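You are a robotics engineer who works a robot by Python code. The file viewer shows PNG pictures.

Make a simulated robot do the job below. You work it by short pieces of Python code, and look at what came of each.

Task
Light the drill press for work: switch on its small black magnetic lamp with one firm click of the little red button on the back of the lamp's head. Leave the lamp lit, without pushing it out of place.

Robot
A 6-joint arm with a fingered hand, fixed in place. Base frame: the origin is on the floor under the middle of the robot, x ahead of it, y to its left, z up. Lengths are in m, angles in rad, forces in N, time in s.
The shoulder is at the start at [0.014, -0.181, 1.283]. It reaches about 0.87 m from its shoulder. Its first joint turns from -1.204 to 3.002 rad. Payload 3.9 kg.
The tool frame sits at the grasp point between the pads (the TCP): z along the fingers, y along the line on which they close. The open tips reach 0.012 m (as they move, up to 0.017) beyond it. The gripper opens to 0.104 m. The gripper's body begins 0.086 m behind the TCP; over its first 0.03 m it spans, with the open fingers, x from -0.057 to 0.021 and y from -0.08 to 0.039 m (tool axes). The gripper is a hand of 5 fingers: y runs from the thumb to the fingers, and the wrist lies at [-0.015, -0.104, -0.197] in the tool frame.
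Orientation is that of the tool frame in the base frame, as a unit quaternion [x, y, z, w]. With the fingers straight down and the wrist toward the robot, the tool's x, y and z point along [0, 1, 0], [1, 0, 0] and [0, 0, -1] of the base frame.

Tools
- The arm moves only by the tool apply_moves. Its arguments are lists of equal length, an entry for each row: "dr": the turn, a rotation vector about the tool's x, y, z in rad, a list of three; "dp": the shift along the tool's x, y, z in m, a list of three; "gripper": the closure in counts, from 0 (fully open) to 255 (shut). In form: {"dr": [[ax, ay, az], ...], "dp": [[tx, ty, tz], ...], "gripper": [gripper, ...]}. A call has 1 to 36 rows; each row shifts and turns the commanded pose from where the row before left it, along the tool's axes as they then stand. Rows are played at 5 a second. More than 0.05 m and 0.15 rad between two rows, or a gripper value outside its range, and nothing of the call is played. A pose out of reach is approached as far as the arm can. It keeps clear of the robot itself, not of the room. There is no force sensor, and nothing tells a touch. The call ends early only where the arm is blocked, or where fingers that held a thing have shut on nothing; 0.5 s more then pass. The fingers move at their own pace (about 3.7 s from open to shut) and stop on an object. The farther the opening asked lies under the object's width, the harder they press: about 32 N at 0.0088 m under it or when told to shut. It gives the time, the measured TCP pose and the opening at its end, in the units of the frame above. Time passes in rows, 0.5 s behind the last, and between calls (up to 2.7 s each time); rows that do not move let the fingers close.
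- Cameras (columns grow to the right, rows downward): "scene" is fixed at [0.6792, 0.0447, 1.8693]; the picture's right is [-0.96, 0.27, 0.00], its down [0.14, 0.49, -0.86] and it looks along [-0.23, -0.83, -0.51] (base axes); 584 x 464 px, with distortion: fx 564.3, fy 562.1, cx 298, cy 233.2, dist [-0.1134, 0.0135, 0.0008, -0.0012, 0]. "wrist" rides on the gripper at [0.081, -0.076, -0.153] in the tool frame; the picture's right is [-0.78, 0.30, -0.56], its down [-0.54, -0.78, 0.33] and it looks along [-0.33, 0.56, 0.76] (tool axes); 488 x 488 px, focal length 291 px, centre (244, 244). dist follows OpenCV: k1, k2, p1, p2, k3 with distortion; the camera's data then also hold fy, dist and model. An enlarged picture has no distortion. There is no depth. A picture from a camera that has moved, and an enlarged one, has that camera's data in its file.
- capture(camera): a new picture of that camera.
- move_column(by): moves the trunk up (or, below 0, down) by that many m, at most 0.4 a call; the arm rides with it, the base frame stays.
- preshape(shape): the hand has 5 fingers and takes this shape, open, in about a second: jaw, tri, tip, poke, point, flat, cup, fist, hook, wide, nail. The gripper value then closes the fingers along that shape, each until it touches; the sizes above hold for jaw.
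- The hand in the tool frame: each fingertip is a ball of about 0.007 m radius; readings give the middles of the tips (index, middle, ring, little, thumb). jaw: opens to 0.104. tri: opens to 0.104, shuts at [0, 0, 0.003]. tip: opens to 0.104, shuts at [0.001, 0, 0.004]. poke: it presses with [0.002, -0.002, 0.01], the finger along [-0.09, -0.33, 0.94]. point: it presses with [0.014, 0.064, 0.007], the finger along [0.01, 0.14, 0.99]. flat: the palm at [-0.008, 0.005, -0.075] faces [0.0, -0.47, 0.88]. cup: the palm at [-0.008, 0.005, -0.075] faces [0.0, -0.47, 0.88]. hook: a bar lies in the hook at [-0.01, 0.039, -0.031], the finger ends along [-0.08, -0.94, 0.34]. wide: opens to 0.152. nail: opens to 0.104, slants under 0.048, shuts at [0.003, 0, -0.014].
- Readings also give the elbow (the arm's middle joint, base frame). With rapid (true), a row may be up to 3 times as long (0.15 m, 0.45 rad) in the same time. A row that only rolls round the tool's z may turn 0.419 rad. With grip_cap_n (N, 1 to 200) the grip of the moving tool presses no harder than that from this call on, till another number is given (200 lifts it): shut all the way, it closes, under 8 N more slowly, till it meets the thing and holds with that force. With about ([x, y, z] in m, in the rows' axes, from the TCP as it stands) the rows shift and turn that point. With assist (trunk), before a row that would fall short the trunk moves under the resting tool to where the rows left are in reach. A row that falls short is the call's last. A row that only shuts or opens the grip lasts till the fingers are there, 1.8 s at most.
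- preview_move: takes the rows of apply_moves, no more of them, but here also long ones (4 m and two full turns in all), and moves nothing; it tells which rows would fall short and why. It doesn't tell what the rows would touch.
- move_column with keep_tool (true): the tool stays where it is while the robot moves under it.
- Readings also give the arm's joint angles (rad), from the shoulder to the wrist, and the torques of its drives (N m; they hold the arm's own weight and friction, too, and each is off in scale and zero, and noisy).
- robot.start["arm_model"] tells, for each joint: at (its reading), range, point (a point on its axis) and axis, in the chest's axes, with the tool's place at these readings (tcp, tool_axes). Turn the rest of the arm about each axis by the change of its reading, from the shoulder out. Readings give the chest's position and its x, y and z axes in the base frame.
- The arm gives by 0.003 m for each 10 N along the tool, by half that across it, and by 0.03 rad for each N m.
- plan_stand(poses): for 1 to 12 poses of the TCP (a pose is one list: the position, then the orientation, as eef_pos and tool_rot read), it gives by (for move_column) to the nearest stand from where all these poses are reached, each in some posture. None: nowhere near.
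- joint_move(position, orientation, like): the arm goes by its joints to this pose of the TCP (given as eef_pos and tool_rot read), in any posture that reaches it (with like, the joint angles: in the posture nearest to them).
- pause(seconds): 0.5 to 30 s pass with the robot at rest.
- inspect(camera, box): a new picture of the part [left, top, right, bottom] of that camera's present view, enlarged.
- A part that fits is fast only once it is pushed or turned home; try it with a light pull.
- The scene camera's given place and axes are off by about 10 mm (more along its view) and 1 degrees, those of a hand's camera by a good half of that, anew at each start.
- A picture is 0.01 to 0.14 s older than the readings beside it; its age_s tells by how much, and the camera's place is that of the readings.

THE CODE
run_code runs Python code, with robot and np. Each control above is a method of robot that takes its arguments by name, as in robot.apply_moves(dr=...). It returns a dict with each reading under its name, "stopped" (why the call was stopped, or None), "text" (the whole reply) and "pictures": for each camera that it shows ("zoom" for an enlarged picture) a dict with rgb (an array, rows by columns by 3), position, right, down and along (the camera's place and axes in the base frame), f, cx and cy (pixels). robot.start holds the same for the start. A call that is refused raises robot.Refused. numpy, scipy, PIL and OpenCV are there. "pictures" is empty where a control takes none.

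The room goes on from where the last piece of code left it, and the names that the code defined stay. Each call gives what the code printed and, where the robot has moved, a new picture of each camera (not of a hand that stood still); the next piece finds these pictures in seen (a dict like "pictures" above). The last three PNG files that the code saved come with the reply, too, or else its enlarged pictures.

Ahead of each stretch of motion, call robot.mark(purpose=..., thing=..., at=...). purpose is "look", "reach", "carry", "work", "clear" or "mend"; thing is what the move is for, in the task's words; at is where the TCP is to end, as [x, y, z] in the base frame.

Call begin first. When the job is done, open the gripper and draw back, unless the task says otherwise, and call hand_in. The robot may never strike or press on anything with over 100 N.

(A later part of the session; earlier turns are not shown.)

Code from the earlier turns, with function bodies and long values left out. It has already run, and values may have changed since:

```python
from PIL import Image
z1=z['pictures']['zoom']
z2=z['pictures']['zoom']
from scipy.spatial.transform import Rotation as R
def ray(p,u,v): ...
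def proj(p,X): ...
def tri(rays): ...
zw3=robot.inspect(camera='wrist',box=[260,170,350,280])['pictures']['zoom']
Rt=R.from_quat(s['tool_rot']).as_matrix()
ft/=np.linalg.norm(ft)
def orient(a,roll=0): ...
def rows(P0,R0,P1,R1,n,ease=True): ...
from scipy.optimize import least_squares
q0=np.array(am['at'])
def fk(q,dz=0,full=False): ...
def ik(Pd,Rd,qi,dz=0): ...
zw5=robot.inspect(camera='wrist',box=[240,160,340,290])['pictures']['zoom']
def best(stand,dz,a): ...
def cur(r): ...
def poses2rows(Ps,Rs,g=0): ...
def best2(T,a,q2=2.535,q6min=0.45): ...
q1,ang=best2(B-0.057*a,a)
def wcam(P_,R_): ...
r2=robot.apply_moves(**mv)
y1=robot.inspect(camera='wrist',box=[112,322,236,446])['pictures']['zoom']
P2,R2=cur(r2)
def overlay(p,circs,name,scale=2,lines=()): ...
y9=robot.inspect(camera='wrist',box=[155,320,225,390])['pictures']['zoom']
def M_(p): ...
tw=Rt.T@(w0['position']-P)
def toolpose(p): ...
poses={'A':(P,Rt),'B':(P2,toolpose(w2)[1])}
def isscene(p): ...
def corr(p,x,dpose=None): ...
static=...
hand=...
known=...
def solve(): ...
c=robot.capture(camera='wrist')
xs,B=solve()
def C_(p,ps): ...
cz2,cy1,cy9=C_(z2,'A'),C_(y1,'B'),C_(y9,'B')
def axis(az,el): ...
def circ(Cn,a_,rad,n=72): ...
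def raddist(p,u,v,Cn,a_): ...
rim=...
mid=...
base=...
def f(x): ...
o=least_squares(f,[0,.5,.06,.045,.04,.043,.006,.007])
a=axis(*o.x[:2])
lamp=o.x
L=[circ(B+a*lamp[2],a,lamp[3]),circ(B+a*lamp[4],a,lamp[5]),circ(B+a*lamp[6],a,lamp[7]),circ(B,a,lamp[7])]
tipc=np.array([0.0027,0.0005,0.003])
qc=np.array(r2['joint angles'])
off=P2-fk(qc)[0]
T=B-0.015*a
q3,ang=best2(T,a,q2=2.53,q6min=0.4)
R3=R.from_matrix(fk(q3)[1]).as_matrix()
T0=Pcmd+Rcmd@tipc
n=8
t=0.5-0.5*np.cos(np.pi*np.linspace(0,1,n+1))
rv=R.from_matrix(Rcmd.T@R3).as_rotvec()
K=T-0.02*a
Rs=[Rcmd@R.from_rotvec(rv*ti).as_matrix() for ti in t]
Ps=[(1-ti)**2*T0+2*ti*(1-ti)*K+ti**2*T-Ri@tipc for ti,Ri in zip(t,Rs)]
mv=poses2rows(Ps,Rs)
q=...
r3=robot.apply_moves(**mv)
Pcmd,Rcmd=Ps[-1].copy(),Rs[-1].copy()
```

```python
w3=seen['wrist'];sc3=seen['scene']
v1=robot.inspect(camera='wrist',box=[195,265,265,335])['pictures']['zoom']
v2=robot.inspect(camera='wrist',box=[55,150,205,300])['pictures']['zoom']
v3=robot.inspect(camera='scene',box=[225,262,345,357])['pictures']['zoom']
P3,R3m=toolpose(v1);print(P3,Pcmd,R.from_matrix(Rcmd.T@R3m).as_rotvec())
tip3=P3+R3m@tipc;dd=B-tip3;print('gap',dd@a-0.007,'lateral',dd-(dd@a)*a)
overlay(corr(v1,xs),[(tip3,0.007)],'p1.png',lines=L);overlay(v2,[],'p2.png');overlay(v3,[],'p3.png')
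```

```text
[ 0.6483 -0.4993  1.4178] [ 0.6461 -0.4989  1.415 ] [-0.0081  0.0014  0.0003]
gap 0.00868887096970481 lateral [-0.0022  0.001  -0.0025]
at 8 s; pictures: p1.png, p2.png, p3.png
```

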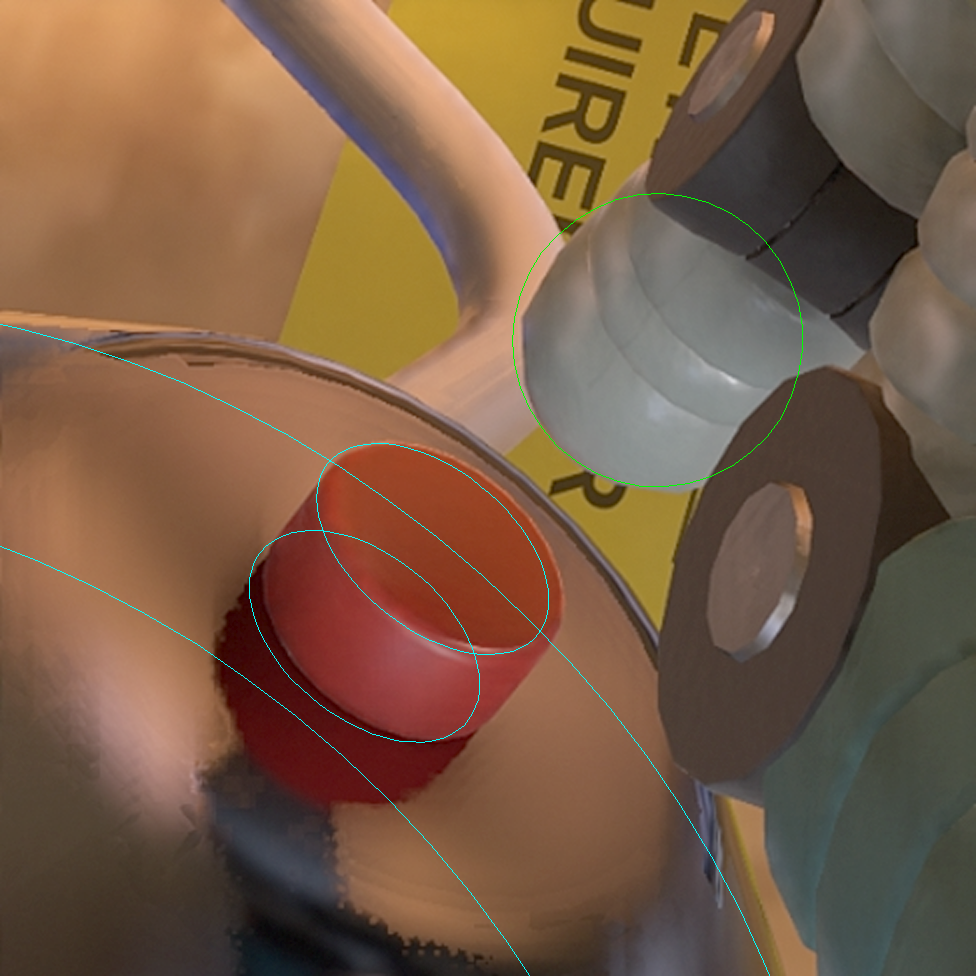

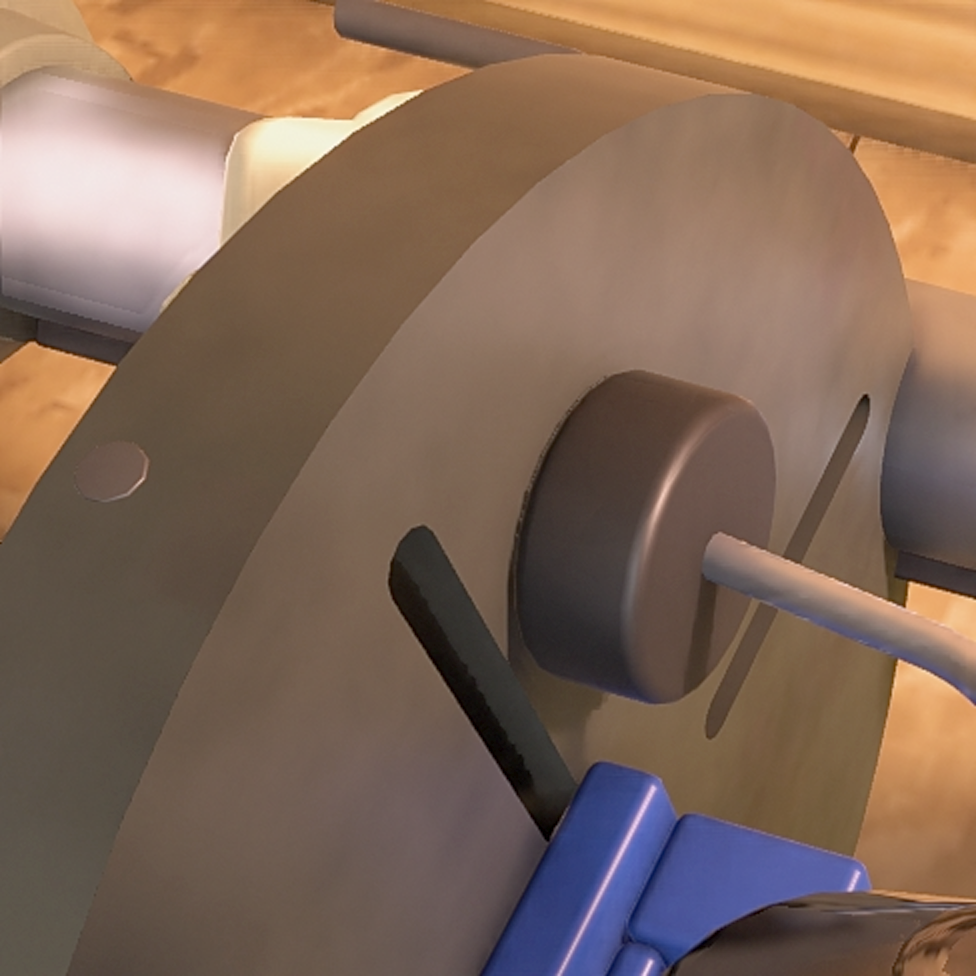

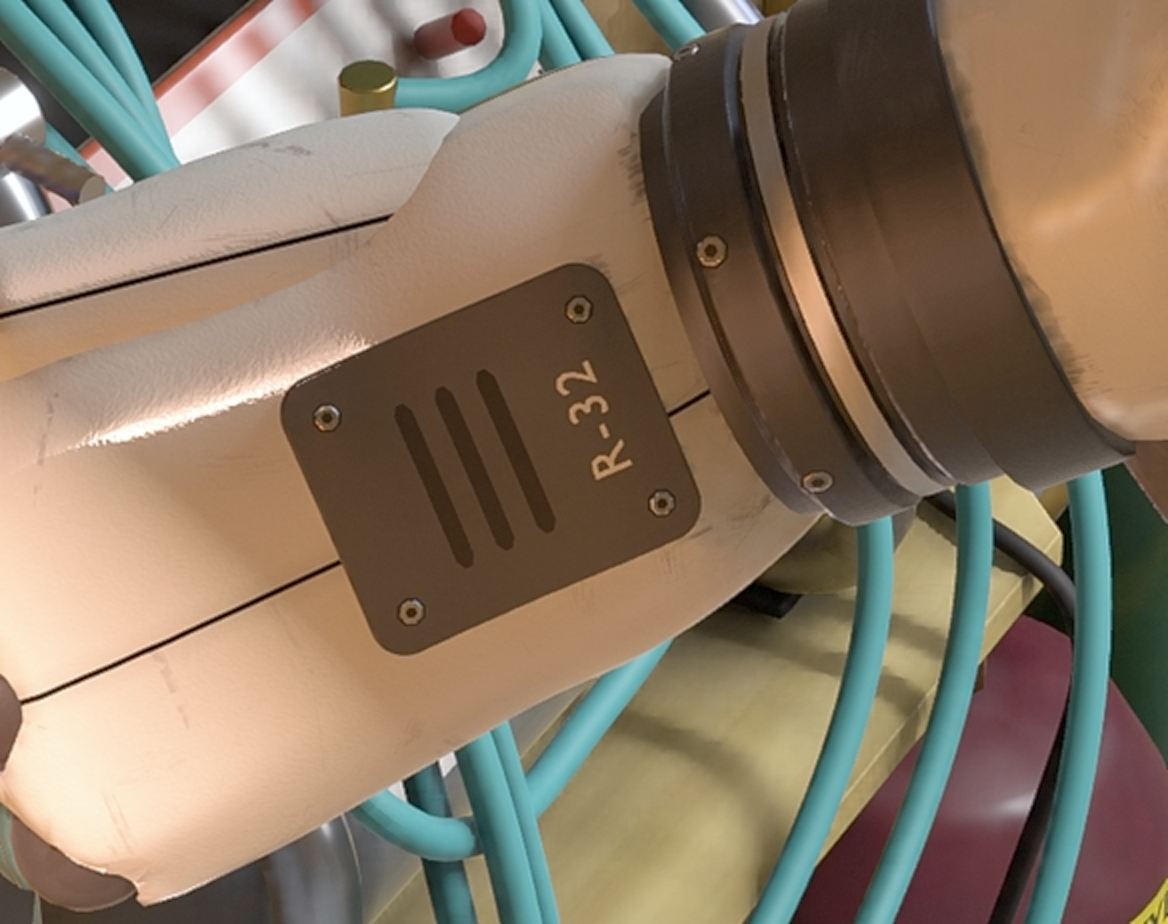

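```python
poses['C']=(P3,R3m)
static['dot'].append((v2,'C',112,471,2));static['root'].append((v2,'C',713,556,3));static['btn'].append((v1,'C',448,548,4))
static['s2'].append((v2,'C',862,409,4));static['s3'].append((v2,'C',714,722,4));static['lever'].append((v2,'C',343,17,4))
for k,(u,v) in dict(sc1=(326,417),sc2=(411,611),sc3=(579,309),sc4=(661,502),sc5=(816,482)).items(): hand[k].append((v3,'C',u,v,2))
known.append((r3['fingertips'][0],(v1,'C',668,346,8)))
xs,B=solve()
i=list(poses).index('C');dC=xs[12+6*i:18+6*i]
tip3=P3+dC[:3]+R3m@tipc;dd=B-tip3;print('gap',dd@a-0.007,'lateral',dd-(dd@a)*a)
L=[circ(B+a*lamp[2],a,lamp[3]),circ(B+a*lamp[4],a,lamp[5]),circ(B+a*lamp[6],a,lamp[7]),circ(B,a,lamp[7])]
v4=robot.inspect(camera='scene',box=[100,260,280,430])['pictures']['zoom']
v5=robot.inspect(camera='wrist',box=[125,270,265,410])['pictures']['zoom']
overlay(C_(v5,'C'),[(tip3,0.007)],'p1.png',lines=L+[[B,B-0.015*a]])
```

```text
dot B S [-0.  -0.1] | dot A W [-0.3 -0.2] | dot B W [ 0.2 -0.1] | dot C W [-0.2  0.3] | [ 0.6785 -0.5011  1.2631]
root B S [0.3 0.1] | root A W [1.5 0.3] | root B W [-0.9 -1.1] | root C W [0.4 0.3] | [ 0.7616 -0.5302  1.3079]
s1 B S [1.1 1.5] | s1 A W [ 1.2 -3.2] | s1 B W [-1.1  2.5] | [ 0.709  -0.5185  1.2857]
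s2 B S [0.9 3.3] | s2 A W [-0.  -0.5] | s2 B W [ 1.7 -0.7] | s2 C W [-0.2  3.9] | [ 0.8913 -0.5459  1.2858]
s3 B S [-0.2 -1.2] | s3 B W [-0.9  1. ] | s3 C W [ 0.3 -1.7] | [ 0.8234 -0.5973  1.2858]
lever A W [0.1 0. ] | lever B W [0.6 0.5] | lever C W [-0.8 -1. ] | [ 0.9539 -0.4979  1.1079]
hole A W [-0. -0.] | hole B W [-0.  0.] | [ 1.122  -0.8635  1.3132]
line A W [-0.1 -0.3] | line B W [-0.1  0.6] | [ 1.1361 -0.8483  1.39  ]
corner A S [0.7 0.8] | corner A W [ 1.1 -0.2] | [ 0.4487 -0.8215  0.9773]
key A S [-1.  -0.9] | key A W [-1.4  0.3] | [ 0.5375 -0.565   1.0573]
brass A S [0.1 0.3] | brass A W [ 0.3 -0. ] | [ 0.4876 -1.0454  1.1251]
case A S [-0.8 -0.8] | case A W [-1.3  0.2] | [ 0.6083 -0.597   1.0331]
btn A S [ 0.3 -1.1] | btn B W [1.  1.1] | btn C W [-1.1 -1.9] | [ 0.6489 -0.5142  1.4058]
sc1 A S [-0.4  0.4] | sc1 B S [ 0.1 -0.2] | sc1 C S [0.4 0. ] | [-0.0243  0.0005 -0.1162]
sc2 A S [ 0.3 -0.1] | sc2 B S [ 0.3 -0.4] | sc2 C S [-0.6  0.5] | [ 0.0001  0.0005 -0.1161]
sc3 A S [ 0.3 -0.1] | sc3 B S [ 0.8 -0.1] | sc3 C S [-1.2  0.1] | [-0.0241 -0.0242 -0.1349]
sc4 A S [-0.1  0.2] | sc4 B S [ 0.2 -0.2] | sc4 C S [-0.   0.1] | [ 0.0002 -0.0244 -0.1346]
sc5 A S [ 0.4 -0.5] | sc5 B S [-0.4  0.3] | sc5 C S [-0.2  0. ] | [ 0.0046 -0.0361 -0.1474]
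pip A W [ 0.7 -0.1] | pip A S [0.4 0.8] | [ 0.0171  0.0442 -0.0362]
dip A W [ 0.2 -0. ] | dip A S [0.1 0.2] | [ 0.0149  0.053  -0.0121]
tip A W [ 0.3 -0.1] | tip A S [0.2 0.2] | [ 0.0103 -0.0535 -0.0189]
tip2 A W [-0.2  0. ] | tip2 A S [-0.1 -0.1] | [ 0.0233 -0.0129 -0.0272]
known A W [1.9 2.9] | known A W [-5.  16.2] | known A W [ 3.5 18.4] | known B W [-3.5 -2.7] | known A S [-4.9 -0. ] | known A S [-0.8 -2.3] | known C W [-2.7 -6.1] | 
cost 12.657201814240508 cams [ 0.0066 -0.0005 -0.0145  0.0079 -0.0247  0.0048 -0.0027  0.0043 -0.0059
  0.0008  0.003  -0.0046  0.0001  0.      0.0001  0.0003 -0.0006  0.0006
  0.0002 -0.0001  0.     -0.0005  0.0002 -0.0009 -0.0003  0.0001 -0.0001
  0.0001 -0.0003  0.0004] 
btn [ 0.6489 -0.5142  1.4058] sd [0.0009 0.0007 0.0005]
gap 0.009330123401847232 lateral [-0.0001  0.0008 -0.002 ]
at 8 s; pictures: p1.png
```

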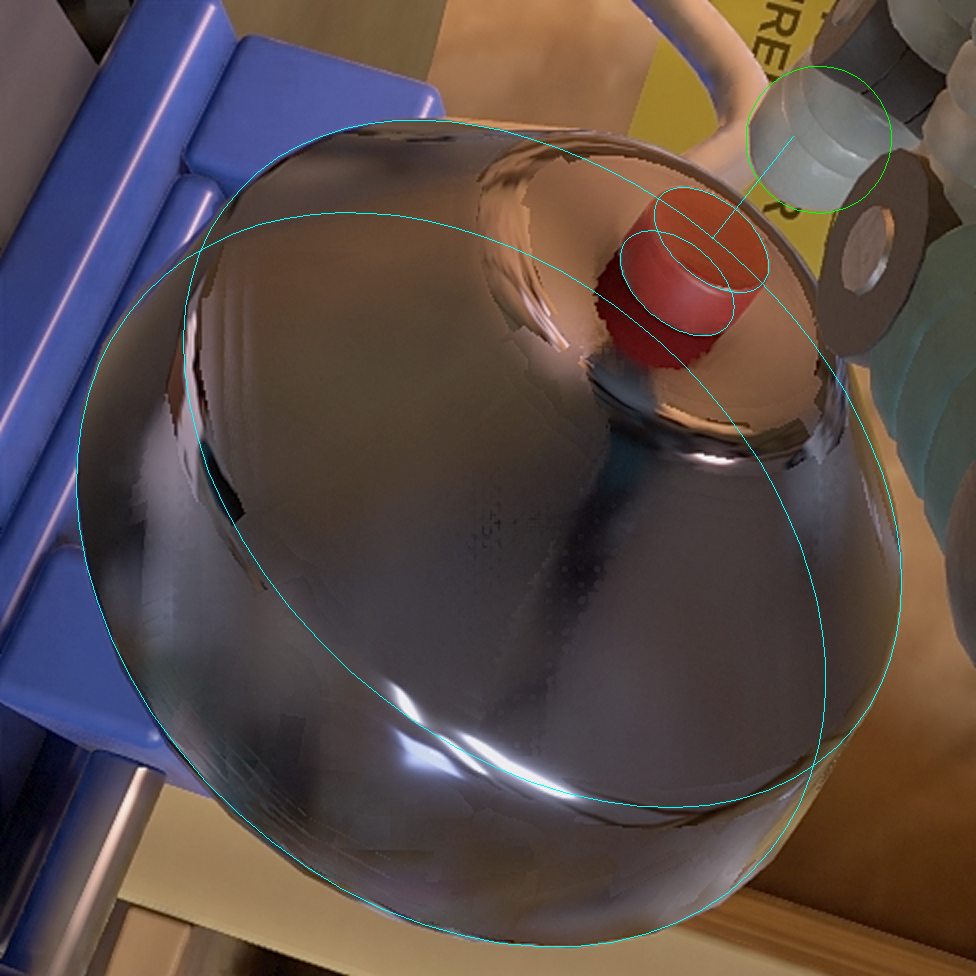

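```python
lat=np.array([-0.0003,0.0007,-0.0018])
ds=[0,0.003,0.007,0.010,0.012,0.013];ls=[0,.5,1,1,1,1]
Ps=[Pcmd+a*d_+lat*l_ for d_,l_ in zip(ds,ls)];Rs=[Rcmd]*len(Ps)
robot.mark(purpose='work',thing="red button on the back of the lamp's head",at=Ps[-1].tolist())
r4=robot.apply_moves(**poses2rows(Ps,Rs));print(r4['text']);Pcmd=Ps[-1].copy();print(Pcmd)
def check(rr):
    v=robot.inspect(camera='wrist',box=[185,245,285,345])['pictures']['zoom']
    vs=robot.inspect(camera='scene',box=[100,260,280,430])['pictures']['zoom']
    Pp,Rp=toolpose(v);tp=Pp+Rp@np.array(rr['fingertips'][0]);dd=B-tp
    print('pose',Pp,'cmd',Pcmd,'gap',dd@a-0.007,'lateral',dd-(dd@a)*a)
    overlay(corr(v,xs),[(tp,0.007)],'p1.png',lines=L);Image.fromarray(np.hstack([v4['rgb'],vs['rgb']])).save('p2.png')
    return v,vs
k1=check(r4)
```

```text
time_s: 9.0
eef_pos: [0.6435, -0.5069, 1.4136]
tool_rot: [0.426, 0.763, -0.222, 0.432]
gripper_width: 0.0002
shape: poke
fingertips: [[0.0027, 0.0008, 0.0027], [-0.0089, -0.0032, -0.0476], [-0.0243, -0.007, -0.0555], [-0.0372, -0.0085, -0.0609], [0.0056, -0.0031, -0.0411]]
joint angles: [-0.463, 2.508, 0.0, 1.03, -0.452, 0.391, 1.84]
joint torques: [13.57, 9.22, -0.17, -7.13, 0.96, -0.88, 0.0]
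elbow: [0.1624, -0.3772, 1.5047]
joints allow a turn about the tool's z of: [0.175, -0.349]
trunk travel left (down, up): [-0.385, 0.072]
chest position: [-0.0238, -0.0038, 1.2821]
chest axes: [[0.9999, 0.0002, -0.016], [-0.0001, 1.0, 0.0031], [0.016, -0.0031, 0.9999]]
[ 0.6458 -0.5103  1.4084]
pose [ 0.6462 -0.5072  1.412 ] cmd [ 0.6458 -0.5103  1.4084] gap 0.0002534778970807493 lateral [ 0.0015 -0.0001  0.0002]
at 9 s; pictures: scene, wrist, p1.png, p2.png
```

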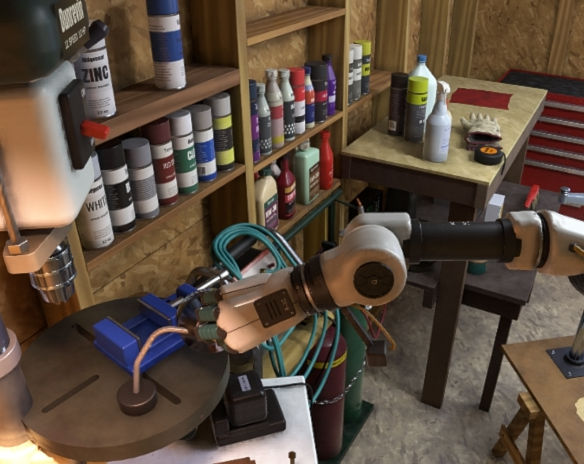

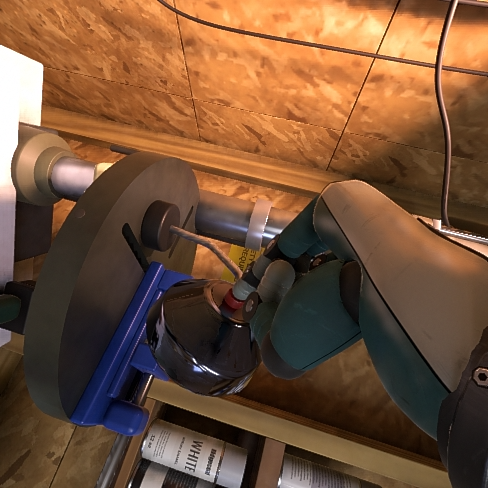

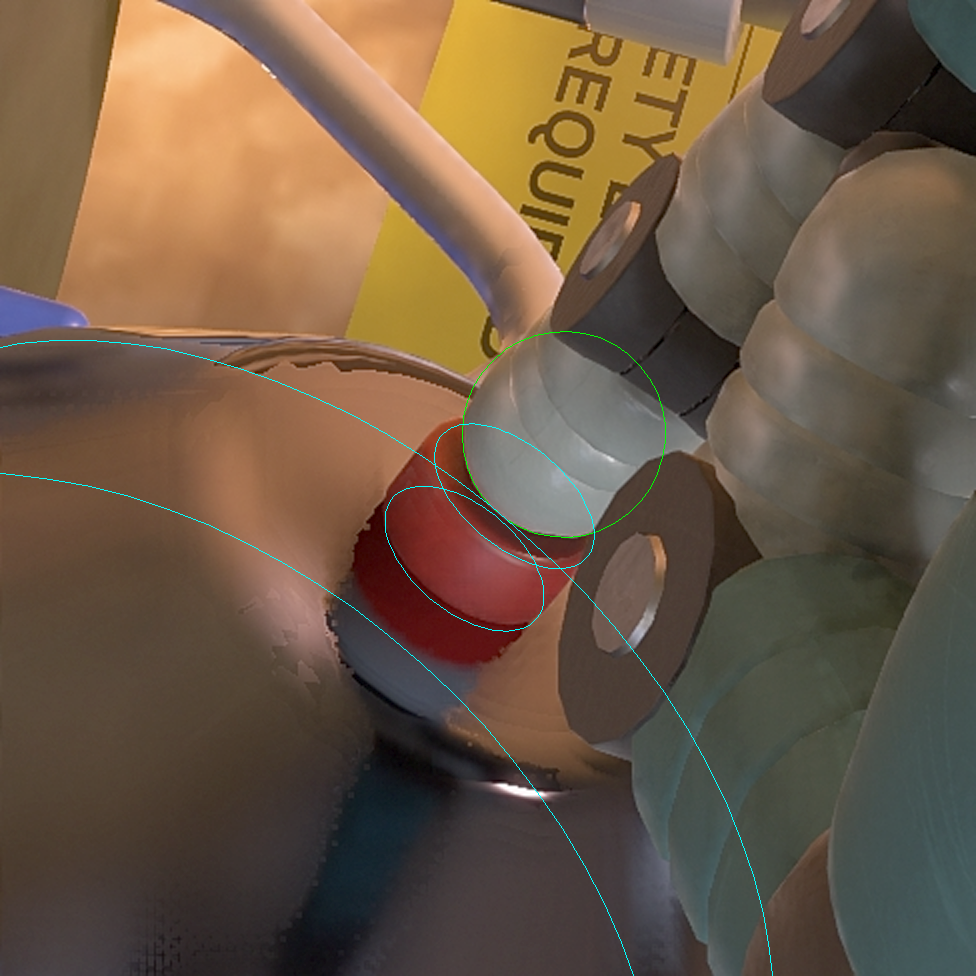

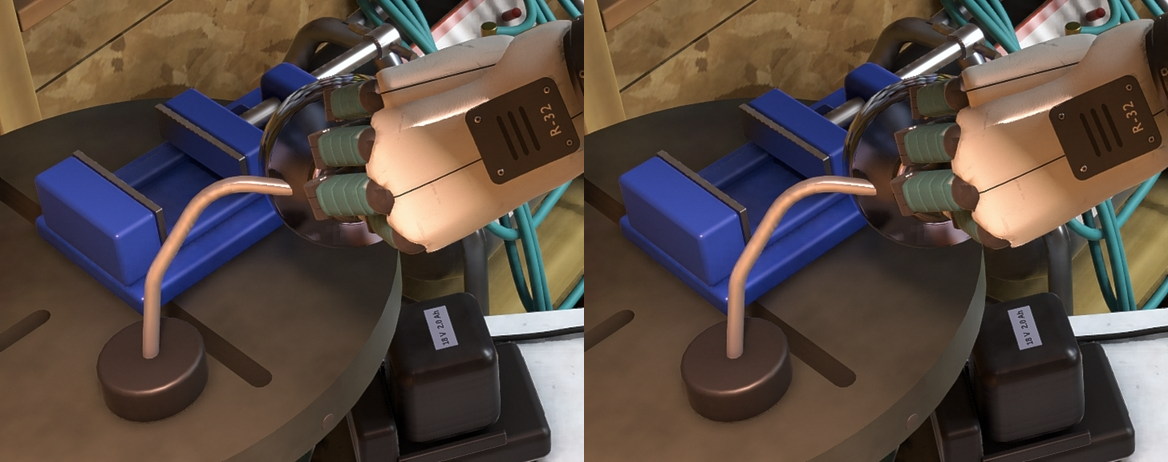

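```python
def push(dist,lat=np.zeros(3)):
    global Pcmd
    Ps=[Pcmd+(a*dist+lat)*t_ for t_ in (0,.5,1)]
    robot.mark(purpose='work',thing="red button on the back of the lamp's head",at=Ps[-1].tolist())
    rr=robot.apply_moves(**poses2rows(Ps,[Rcmd]*3));print(rr['text']);Pcmd=Ps[-1].copy();return rr
r5=push(0.0035);k2=check(r5)
```

```text
time_s: 9.6
eef_pos: [0.6447, -0.5104, 1.4115]
tool_rot: [0.427, 0.764, -0.222, 0.43]
gripper_width: 0.0002
shape: poke
fingertips: [[0.0027, 0.0008, 0.0027], [-0.0089, -0.0032, -0.0476], [-0.0243, -0.007, -0.0555], [-0.0372, -0.0085, -0.0609], [0.0056, -0.0031, -0.0411]]
joint angles: [-0.468, 2.501, 0.0, 1.026, -0.443, 0.389, 1.827]
joint torques: [12.61, 8.19, -0.18, -7.11, 0.7, -0.75, -0.01]
elbow: [0.1618, -0.3787, 1.5057]
joints allow a turn about the tool's z of: [0.175, -0.349]
trunk travel left (down, up): [-0.385, 0.072]
chest position: [-0.0255, -0.0019, 1.2826]
chest axes: [[0.9999, 0.0002, -0.0157], [-0.0001, 1.0, 0.0026], [0.0157, -0.0026, 0.9999]]
pose [ 0.6469 -0.5103  1.4108] cmd [ 0.6457 -0.5136  1.4071] gap -0.003117951779344135 lateral [ 0.0008 -0.      0.0001]
at 10 s; pictures: scene, wrist, p1.png, p2.png
```

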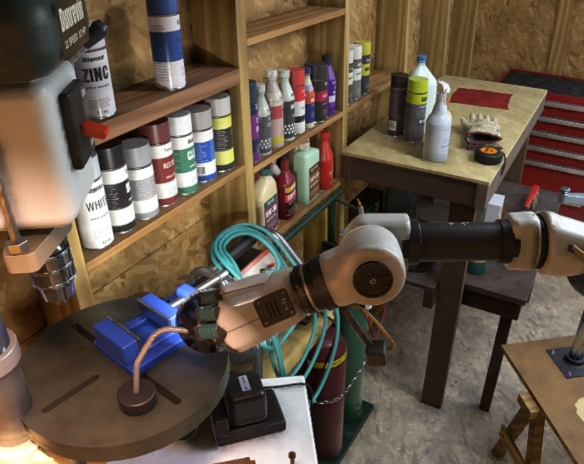

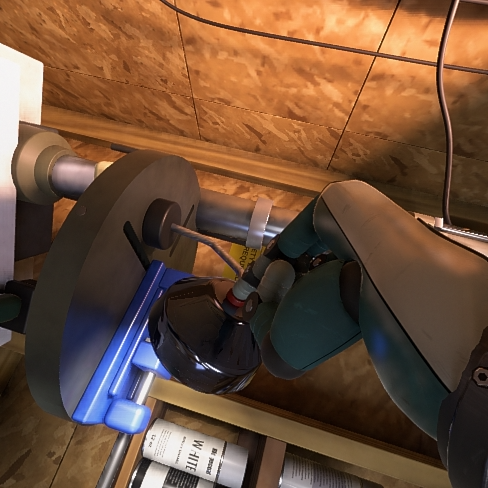

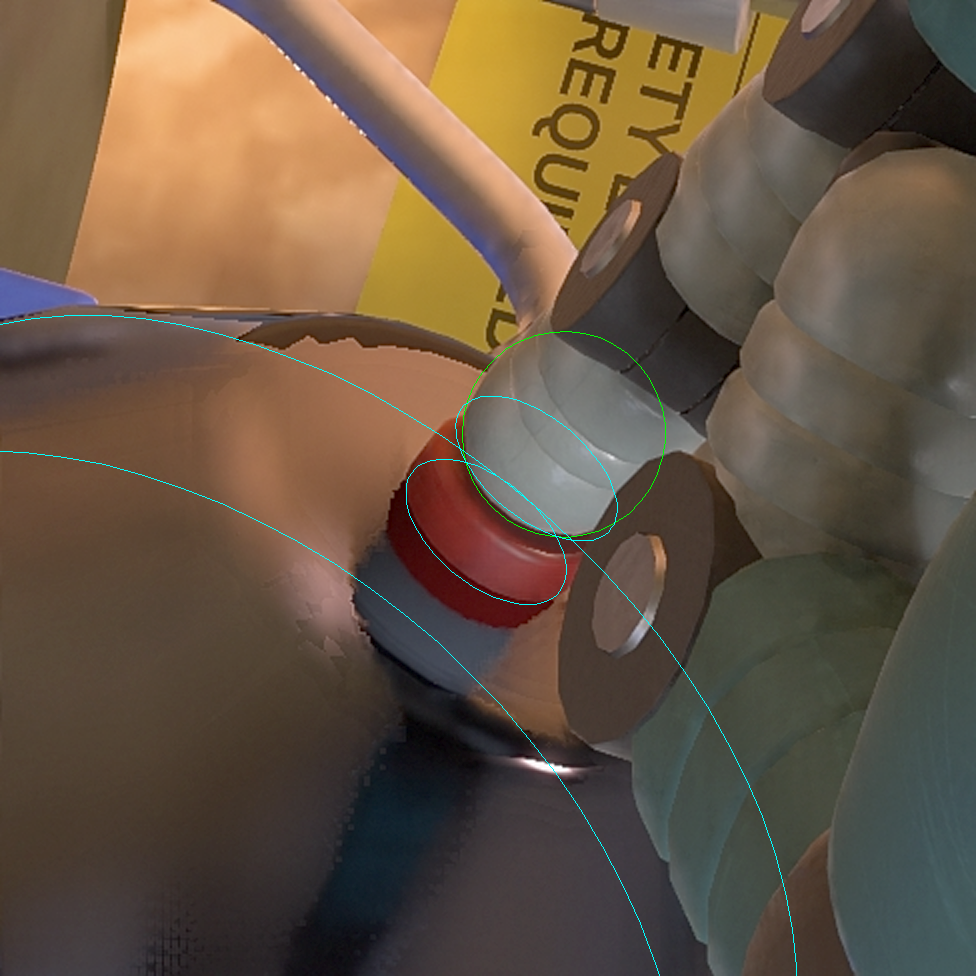

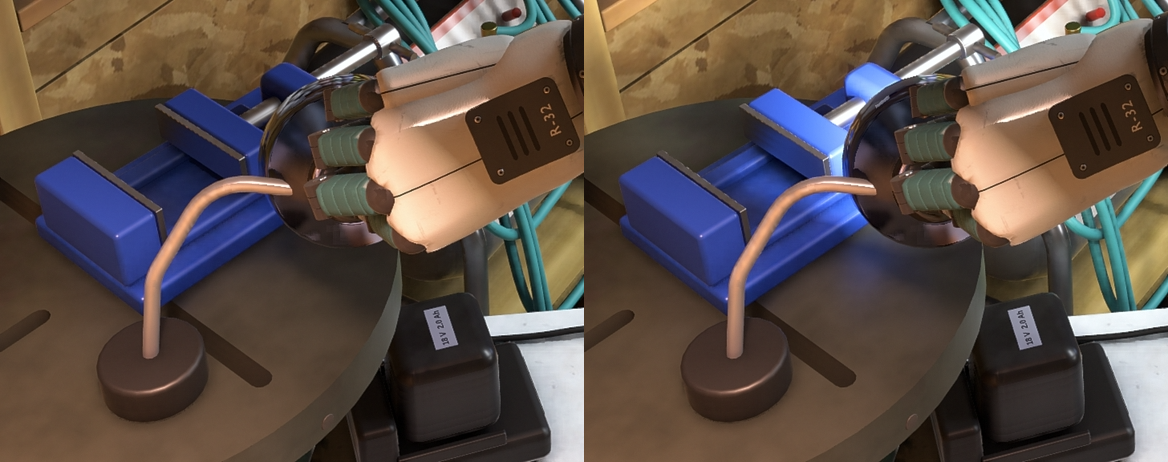

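```python
T0=Pcmd+Rcmd@tipc
qe=q0+(q1-q0)*0.72;qe[1]=2.53;qe[0]+=0.03
pe,Re=fk(qe);Re=R.from_matrix(Re).as_matrix();Te=pe+off+Re@tipc;print(Te,np.linalg.norm(Te-B))
n=10;t=0.5-0.5*np.cos(np.pi*np.linspace(0,1,n+1));rv=R.from_matrix(Rcmd.T@Re).as_rotvec();K=T0-0.045*a
Rs=[Rcmd@R.from_rotvec(rv*ti**1.3).as_matrix() for ti in t]
Ts=[(1-ti)**2*T0+2*ti*(1-ti)*K+ti**2*Te for ti in t];Ps=[T_-Ri@tipc for T_,Ri in zip(Ts,Rs)]
mv=poses2rows(Ps,Rs);q=np.array(r5['joint angles']);ok=True
for p_,R_,T_ in zip(Ps,Rs,Ts):
    q,e=ik(p_-off,R_,q);print(q,round(e,4),round((B-T_)@a-0.007,4));ok&=e<1e-3
pv=robot.preview_move(**mv)['text'];print(pv)
if ok and 'every row is in reach' in pv:
    robot.mark(purpose='clear',thing='magnetic lamp',at=Ps[-1].tolist())
    r6=robot.apply_moves(**mv);print(r6['text']);Pcmd,Rcmd=Ps[-1].copy(),Rs[-1].copy()
```

```text
[ 0.5862 -0.4399  1.4673] 0.11501565276119044
[-0.4755  2.5006  0.      1.0206 -0.4464  0.3907  1.8317] 0.0 -0.0079
[-0.4737  2.5039  0.      1.022  -0.447   0.3932  1.8382] 0.0 -0.0057
[-0.4681  2.5123  0.      1.0244 -0.4407  0.4047  1.8538] 0.0 0.0007
[-0.4567  2.5228  0.      1.0272 -0.4234  0.4285  1.8755] 0.0 0.0107
[-0.4369  2.5323  0.      1.0316 -0.3976  0.4648  1.9026] 0.0 0.0235
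[-0.4079  2.5383  0.      1.0383 -0.369   0.5112  1.9352] 0.0 0.0377
[-0.3717  2.54    0.      1.047  -0.3425  0.5629  1.9717] 0.0 0.0521
[-0.3333  2.5381  0.      1.0561 -0.3213  0.6137  2.0088] 0.0 0.0651
[-0.2992  2.5345  0.      1.0638 -0.3064  0.6567  2.0412] 0.0 0.0755
[-0.2757  2.5313  0.      1.0688 -0.2978  0.6855  2.0635] 0.0 0.0823
[-0.2674  2.53    0.      1.0705 -0.295   0.6956  2.0714] 0.0 0.0846
every row is in reach
fingertips at the last pose, as now bent (base frame): [[0.586, -0.438, 1.47], [0.564, -0.427, 1.515], [0.562, -0.438, 1.53], [0.561, -0.445, 1.541], [0.562, -0.418, 1.502]]
time_s: 12.0
eef_pos: [0.5855, -0.4385, 1.4735]
tool_rot: [0.504, 0.8, -0.071, 0.318]
gripper_width: 0.0002
shape: poke
fingertips: [[0.0029, -0.0027, 0.0015], [-0.0089, -0.0032, -0.0476], [-0.0243, -0.007, -0.0555], [-0.0372, -0.0085, -0.0609], [0.0056, -0.0031, -0.0411]]
joint angles: [-0.265, 2.536, 0.0, 1.072, -0.298, 0.693, 2.07]
joint torques: [11.01, 10.32, -0.25, -6.68, 1.14, -0.68, 0.09]
elbow: [0.1171, -0.37, 1.5358]
joints allow a turn about the tool's z of: [0.349, -0.349]
trunk travel left (down, up): [-0.385, 0.072]
chest position: [-0.0269, -0.0048, 1.2827]
chest axes: [[0.9999, 0.0001, -0.0157], [0.0, 1.0, 0.0035], [0.0157, -0.0035, 0.9999]]
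at 12 s; pictures: scene, wrist
```

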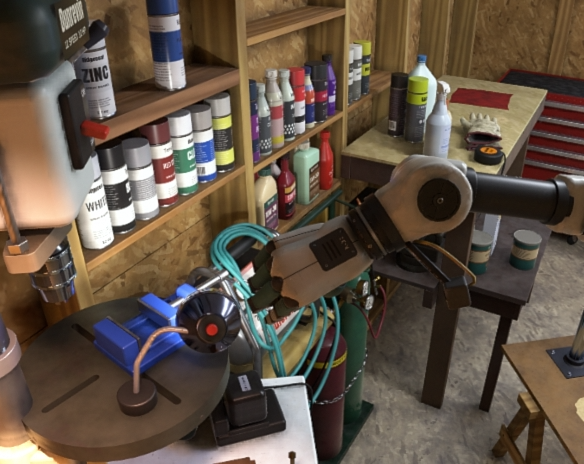

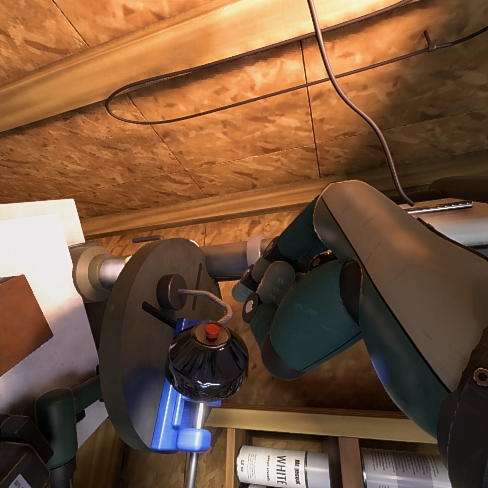

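```python
e1=robot.inspect(camera='scene',box=[100,260,280,430])['pictures']['zoom']
def red(p):
    im=p['rgb'][150:220,320:390].astype(int);m=(im[...,0]>150)&(im[...,0]>2.2*im[...,1]);yy,xx=np.nonzero(m);return xx.mean()+320,yy.mean()+150
print(red(z1),red(e1))
Image.fromarray(np.hstack([z1['rgb'],e1['rgb']])).save('end.png')
```

```text
(np.float64(354.91692307692307), np.float64(184.76615384615386)) (np.float64(354.9265625), np.float64(184.825))
at 12 s; pictures: end.png
```

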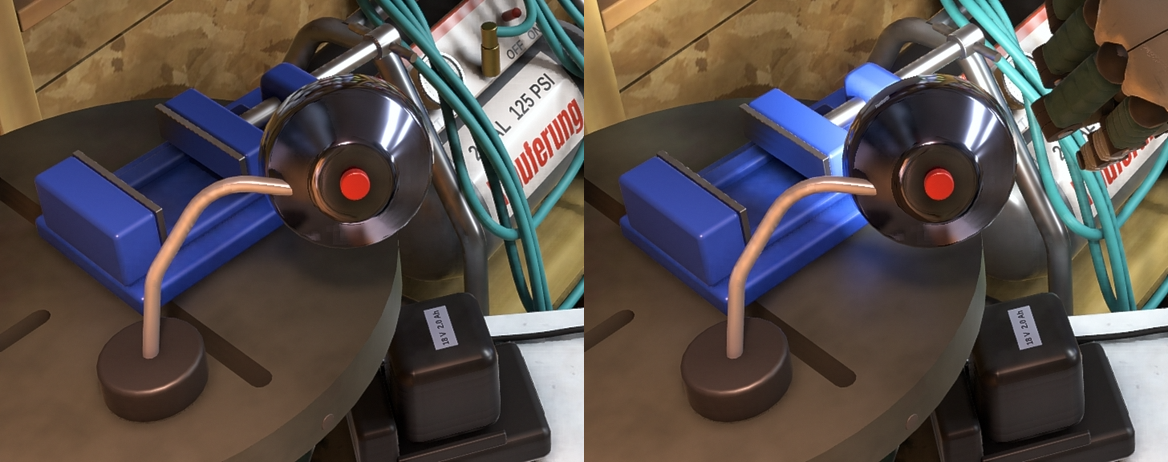

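Request:
hand_in()

```text
Handed in.
```

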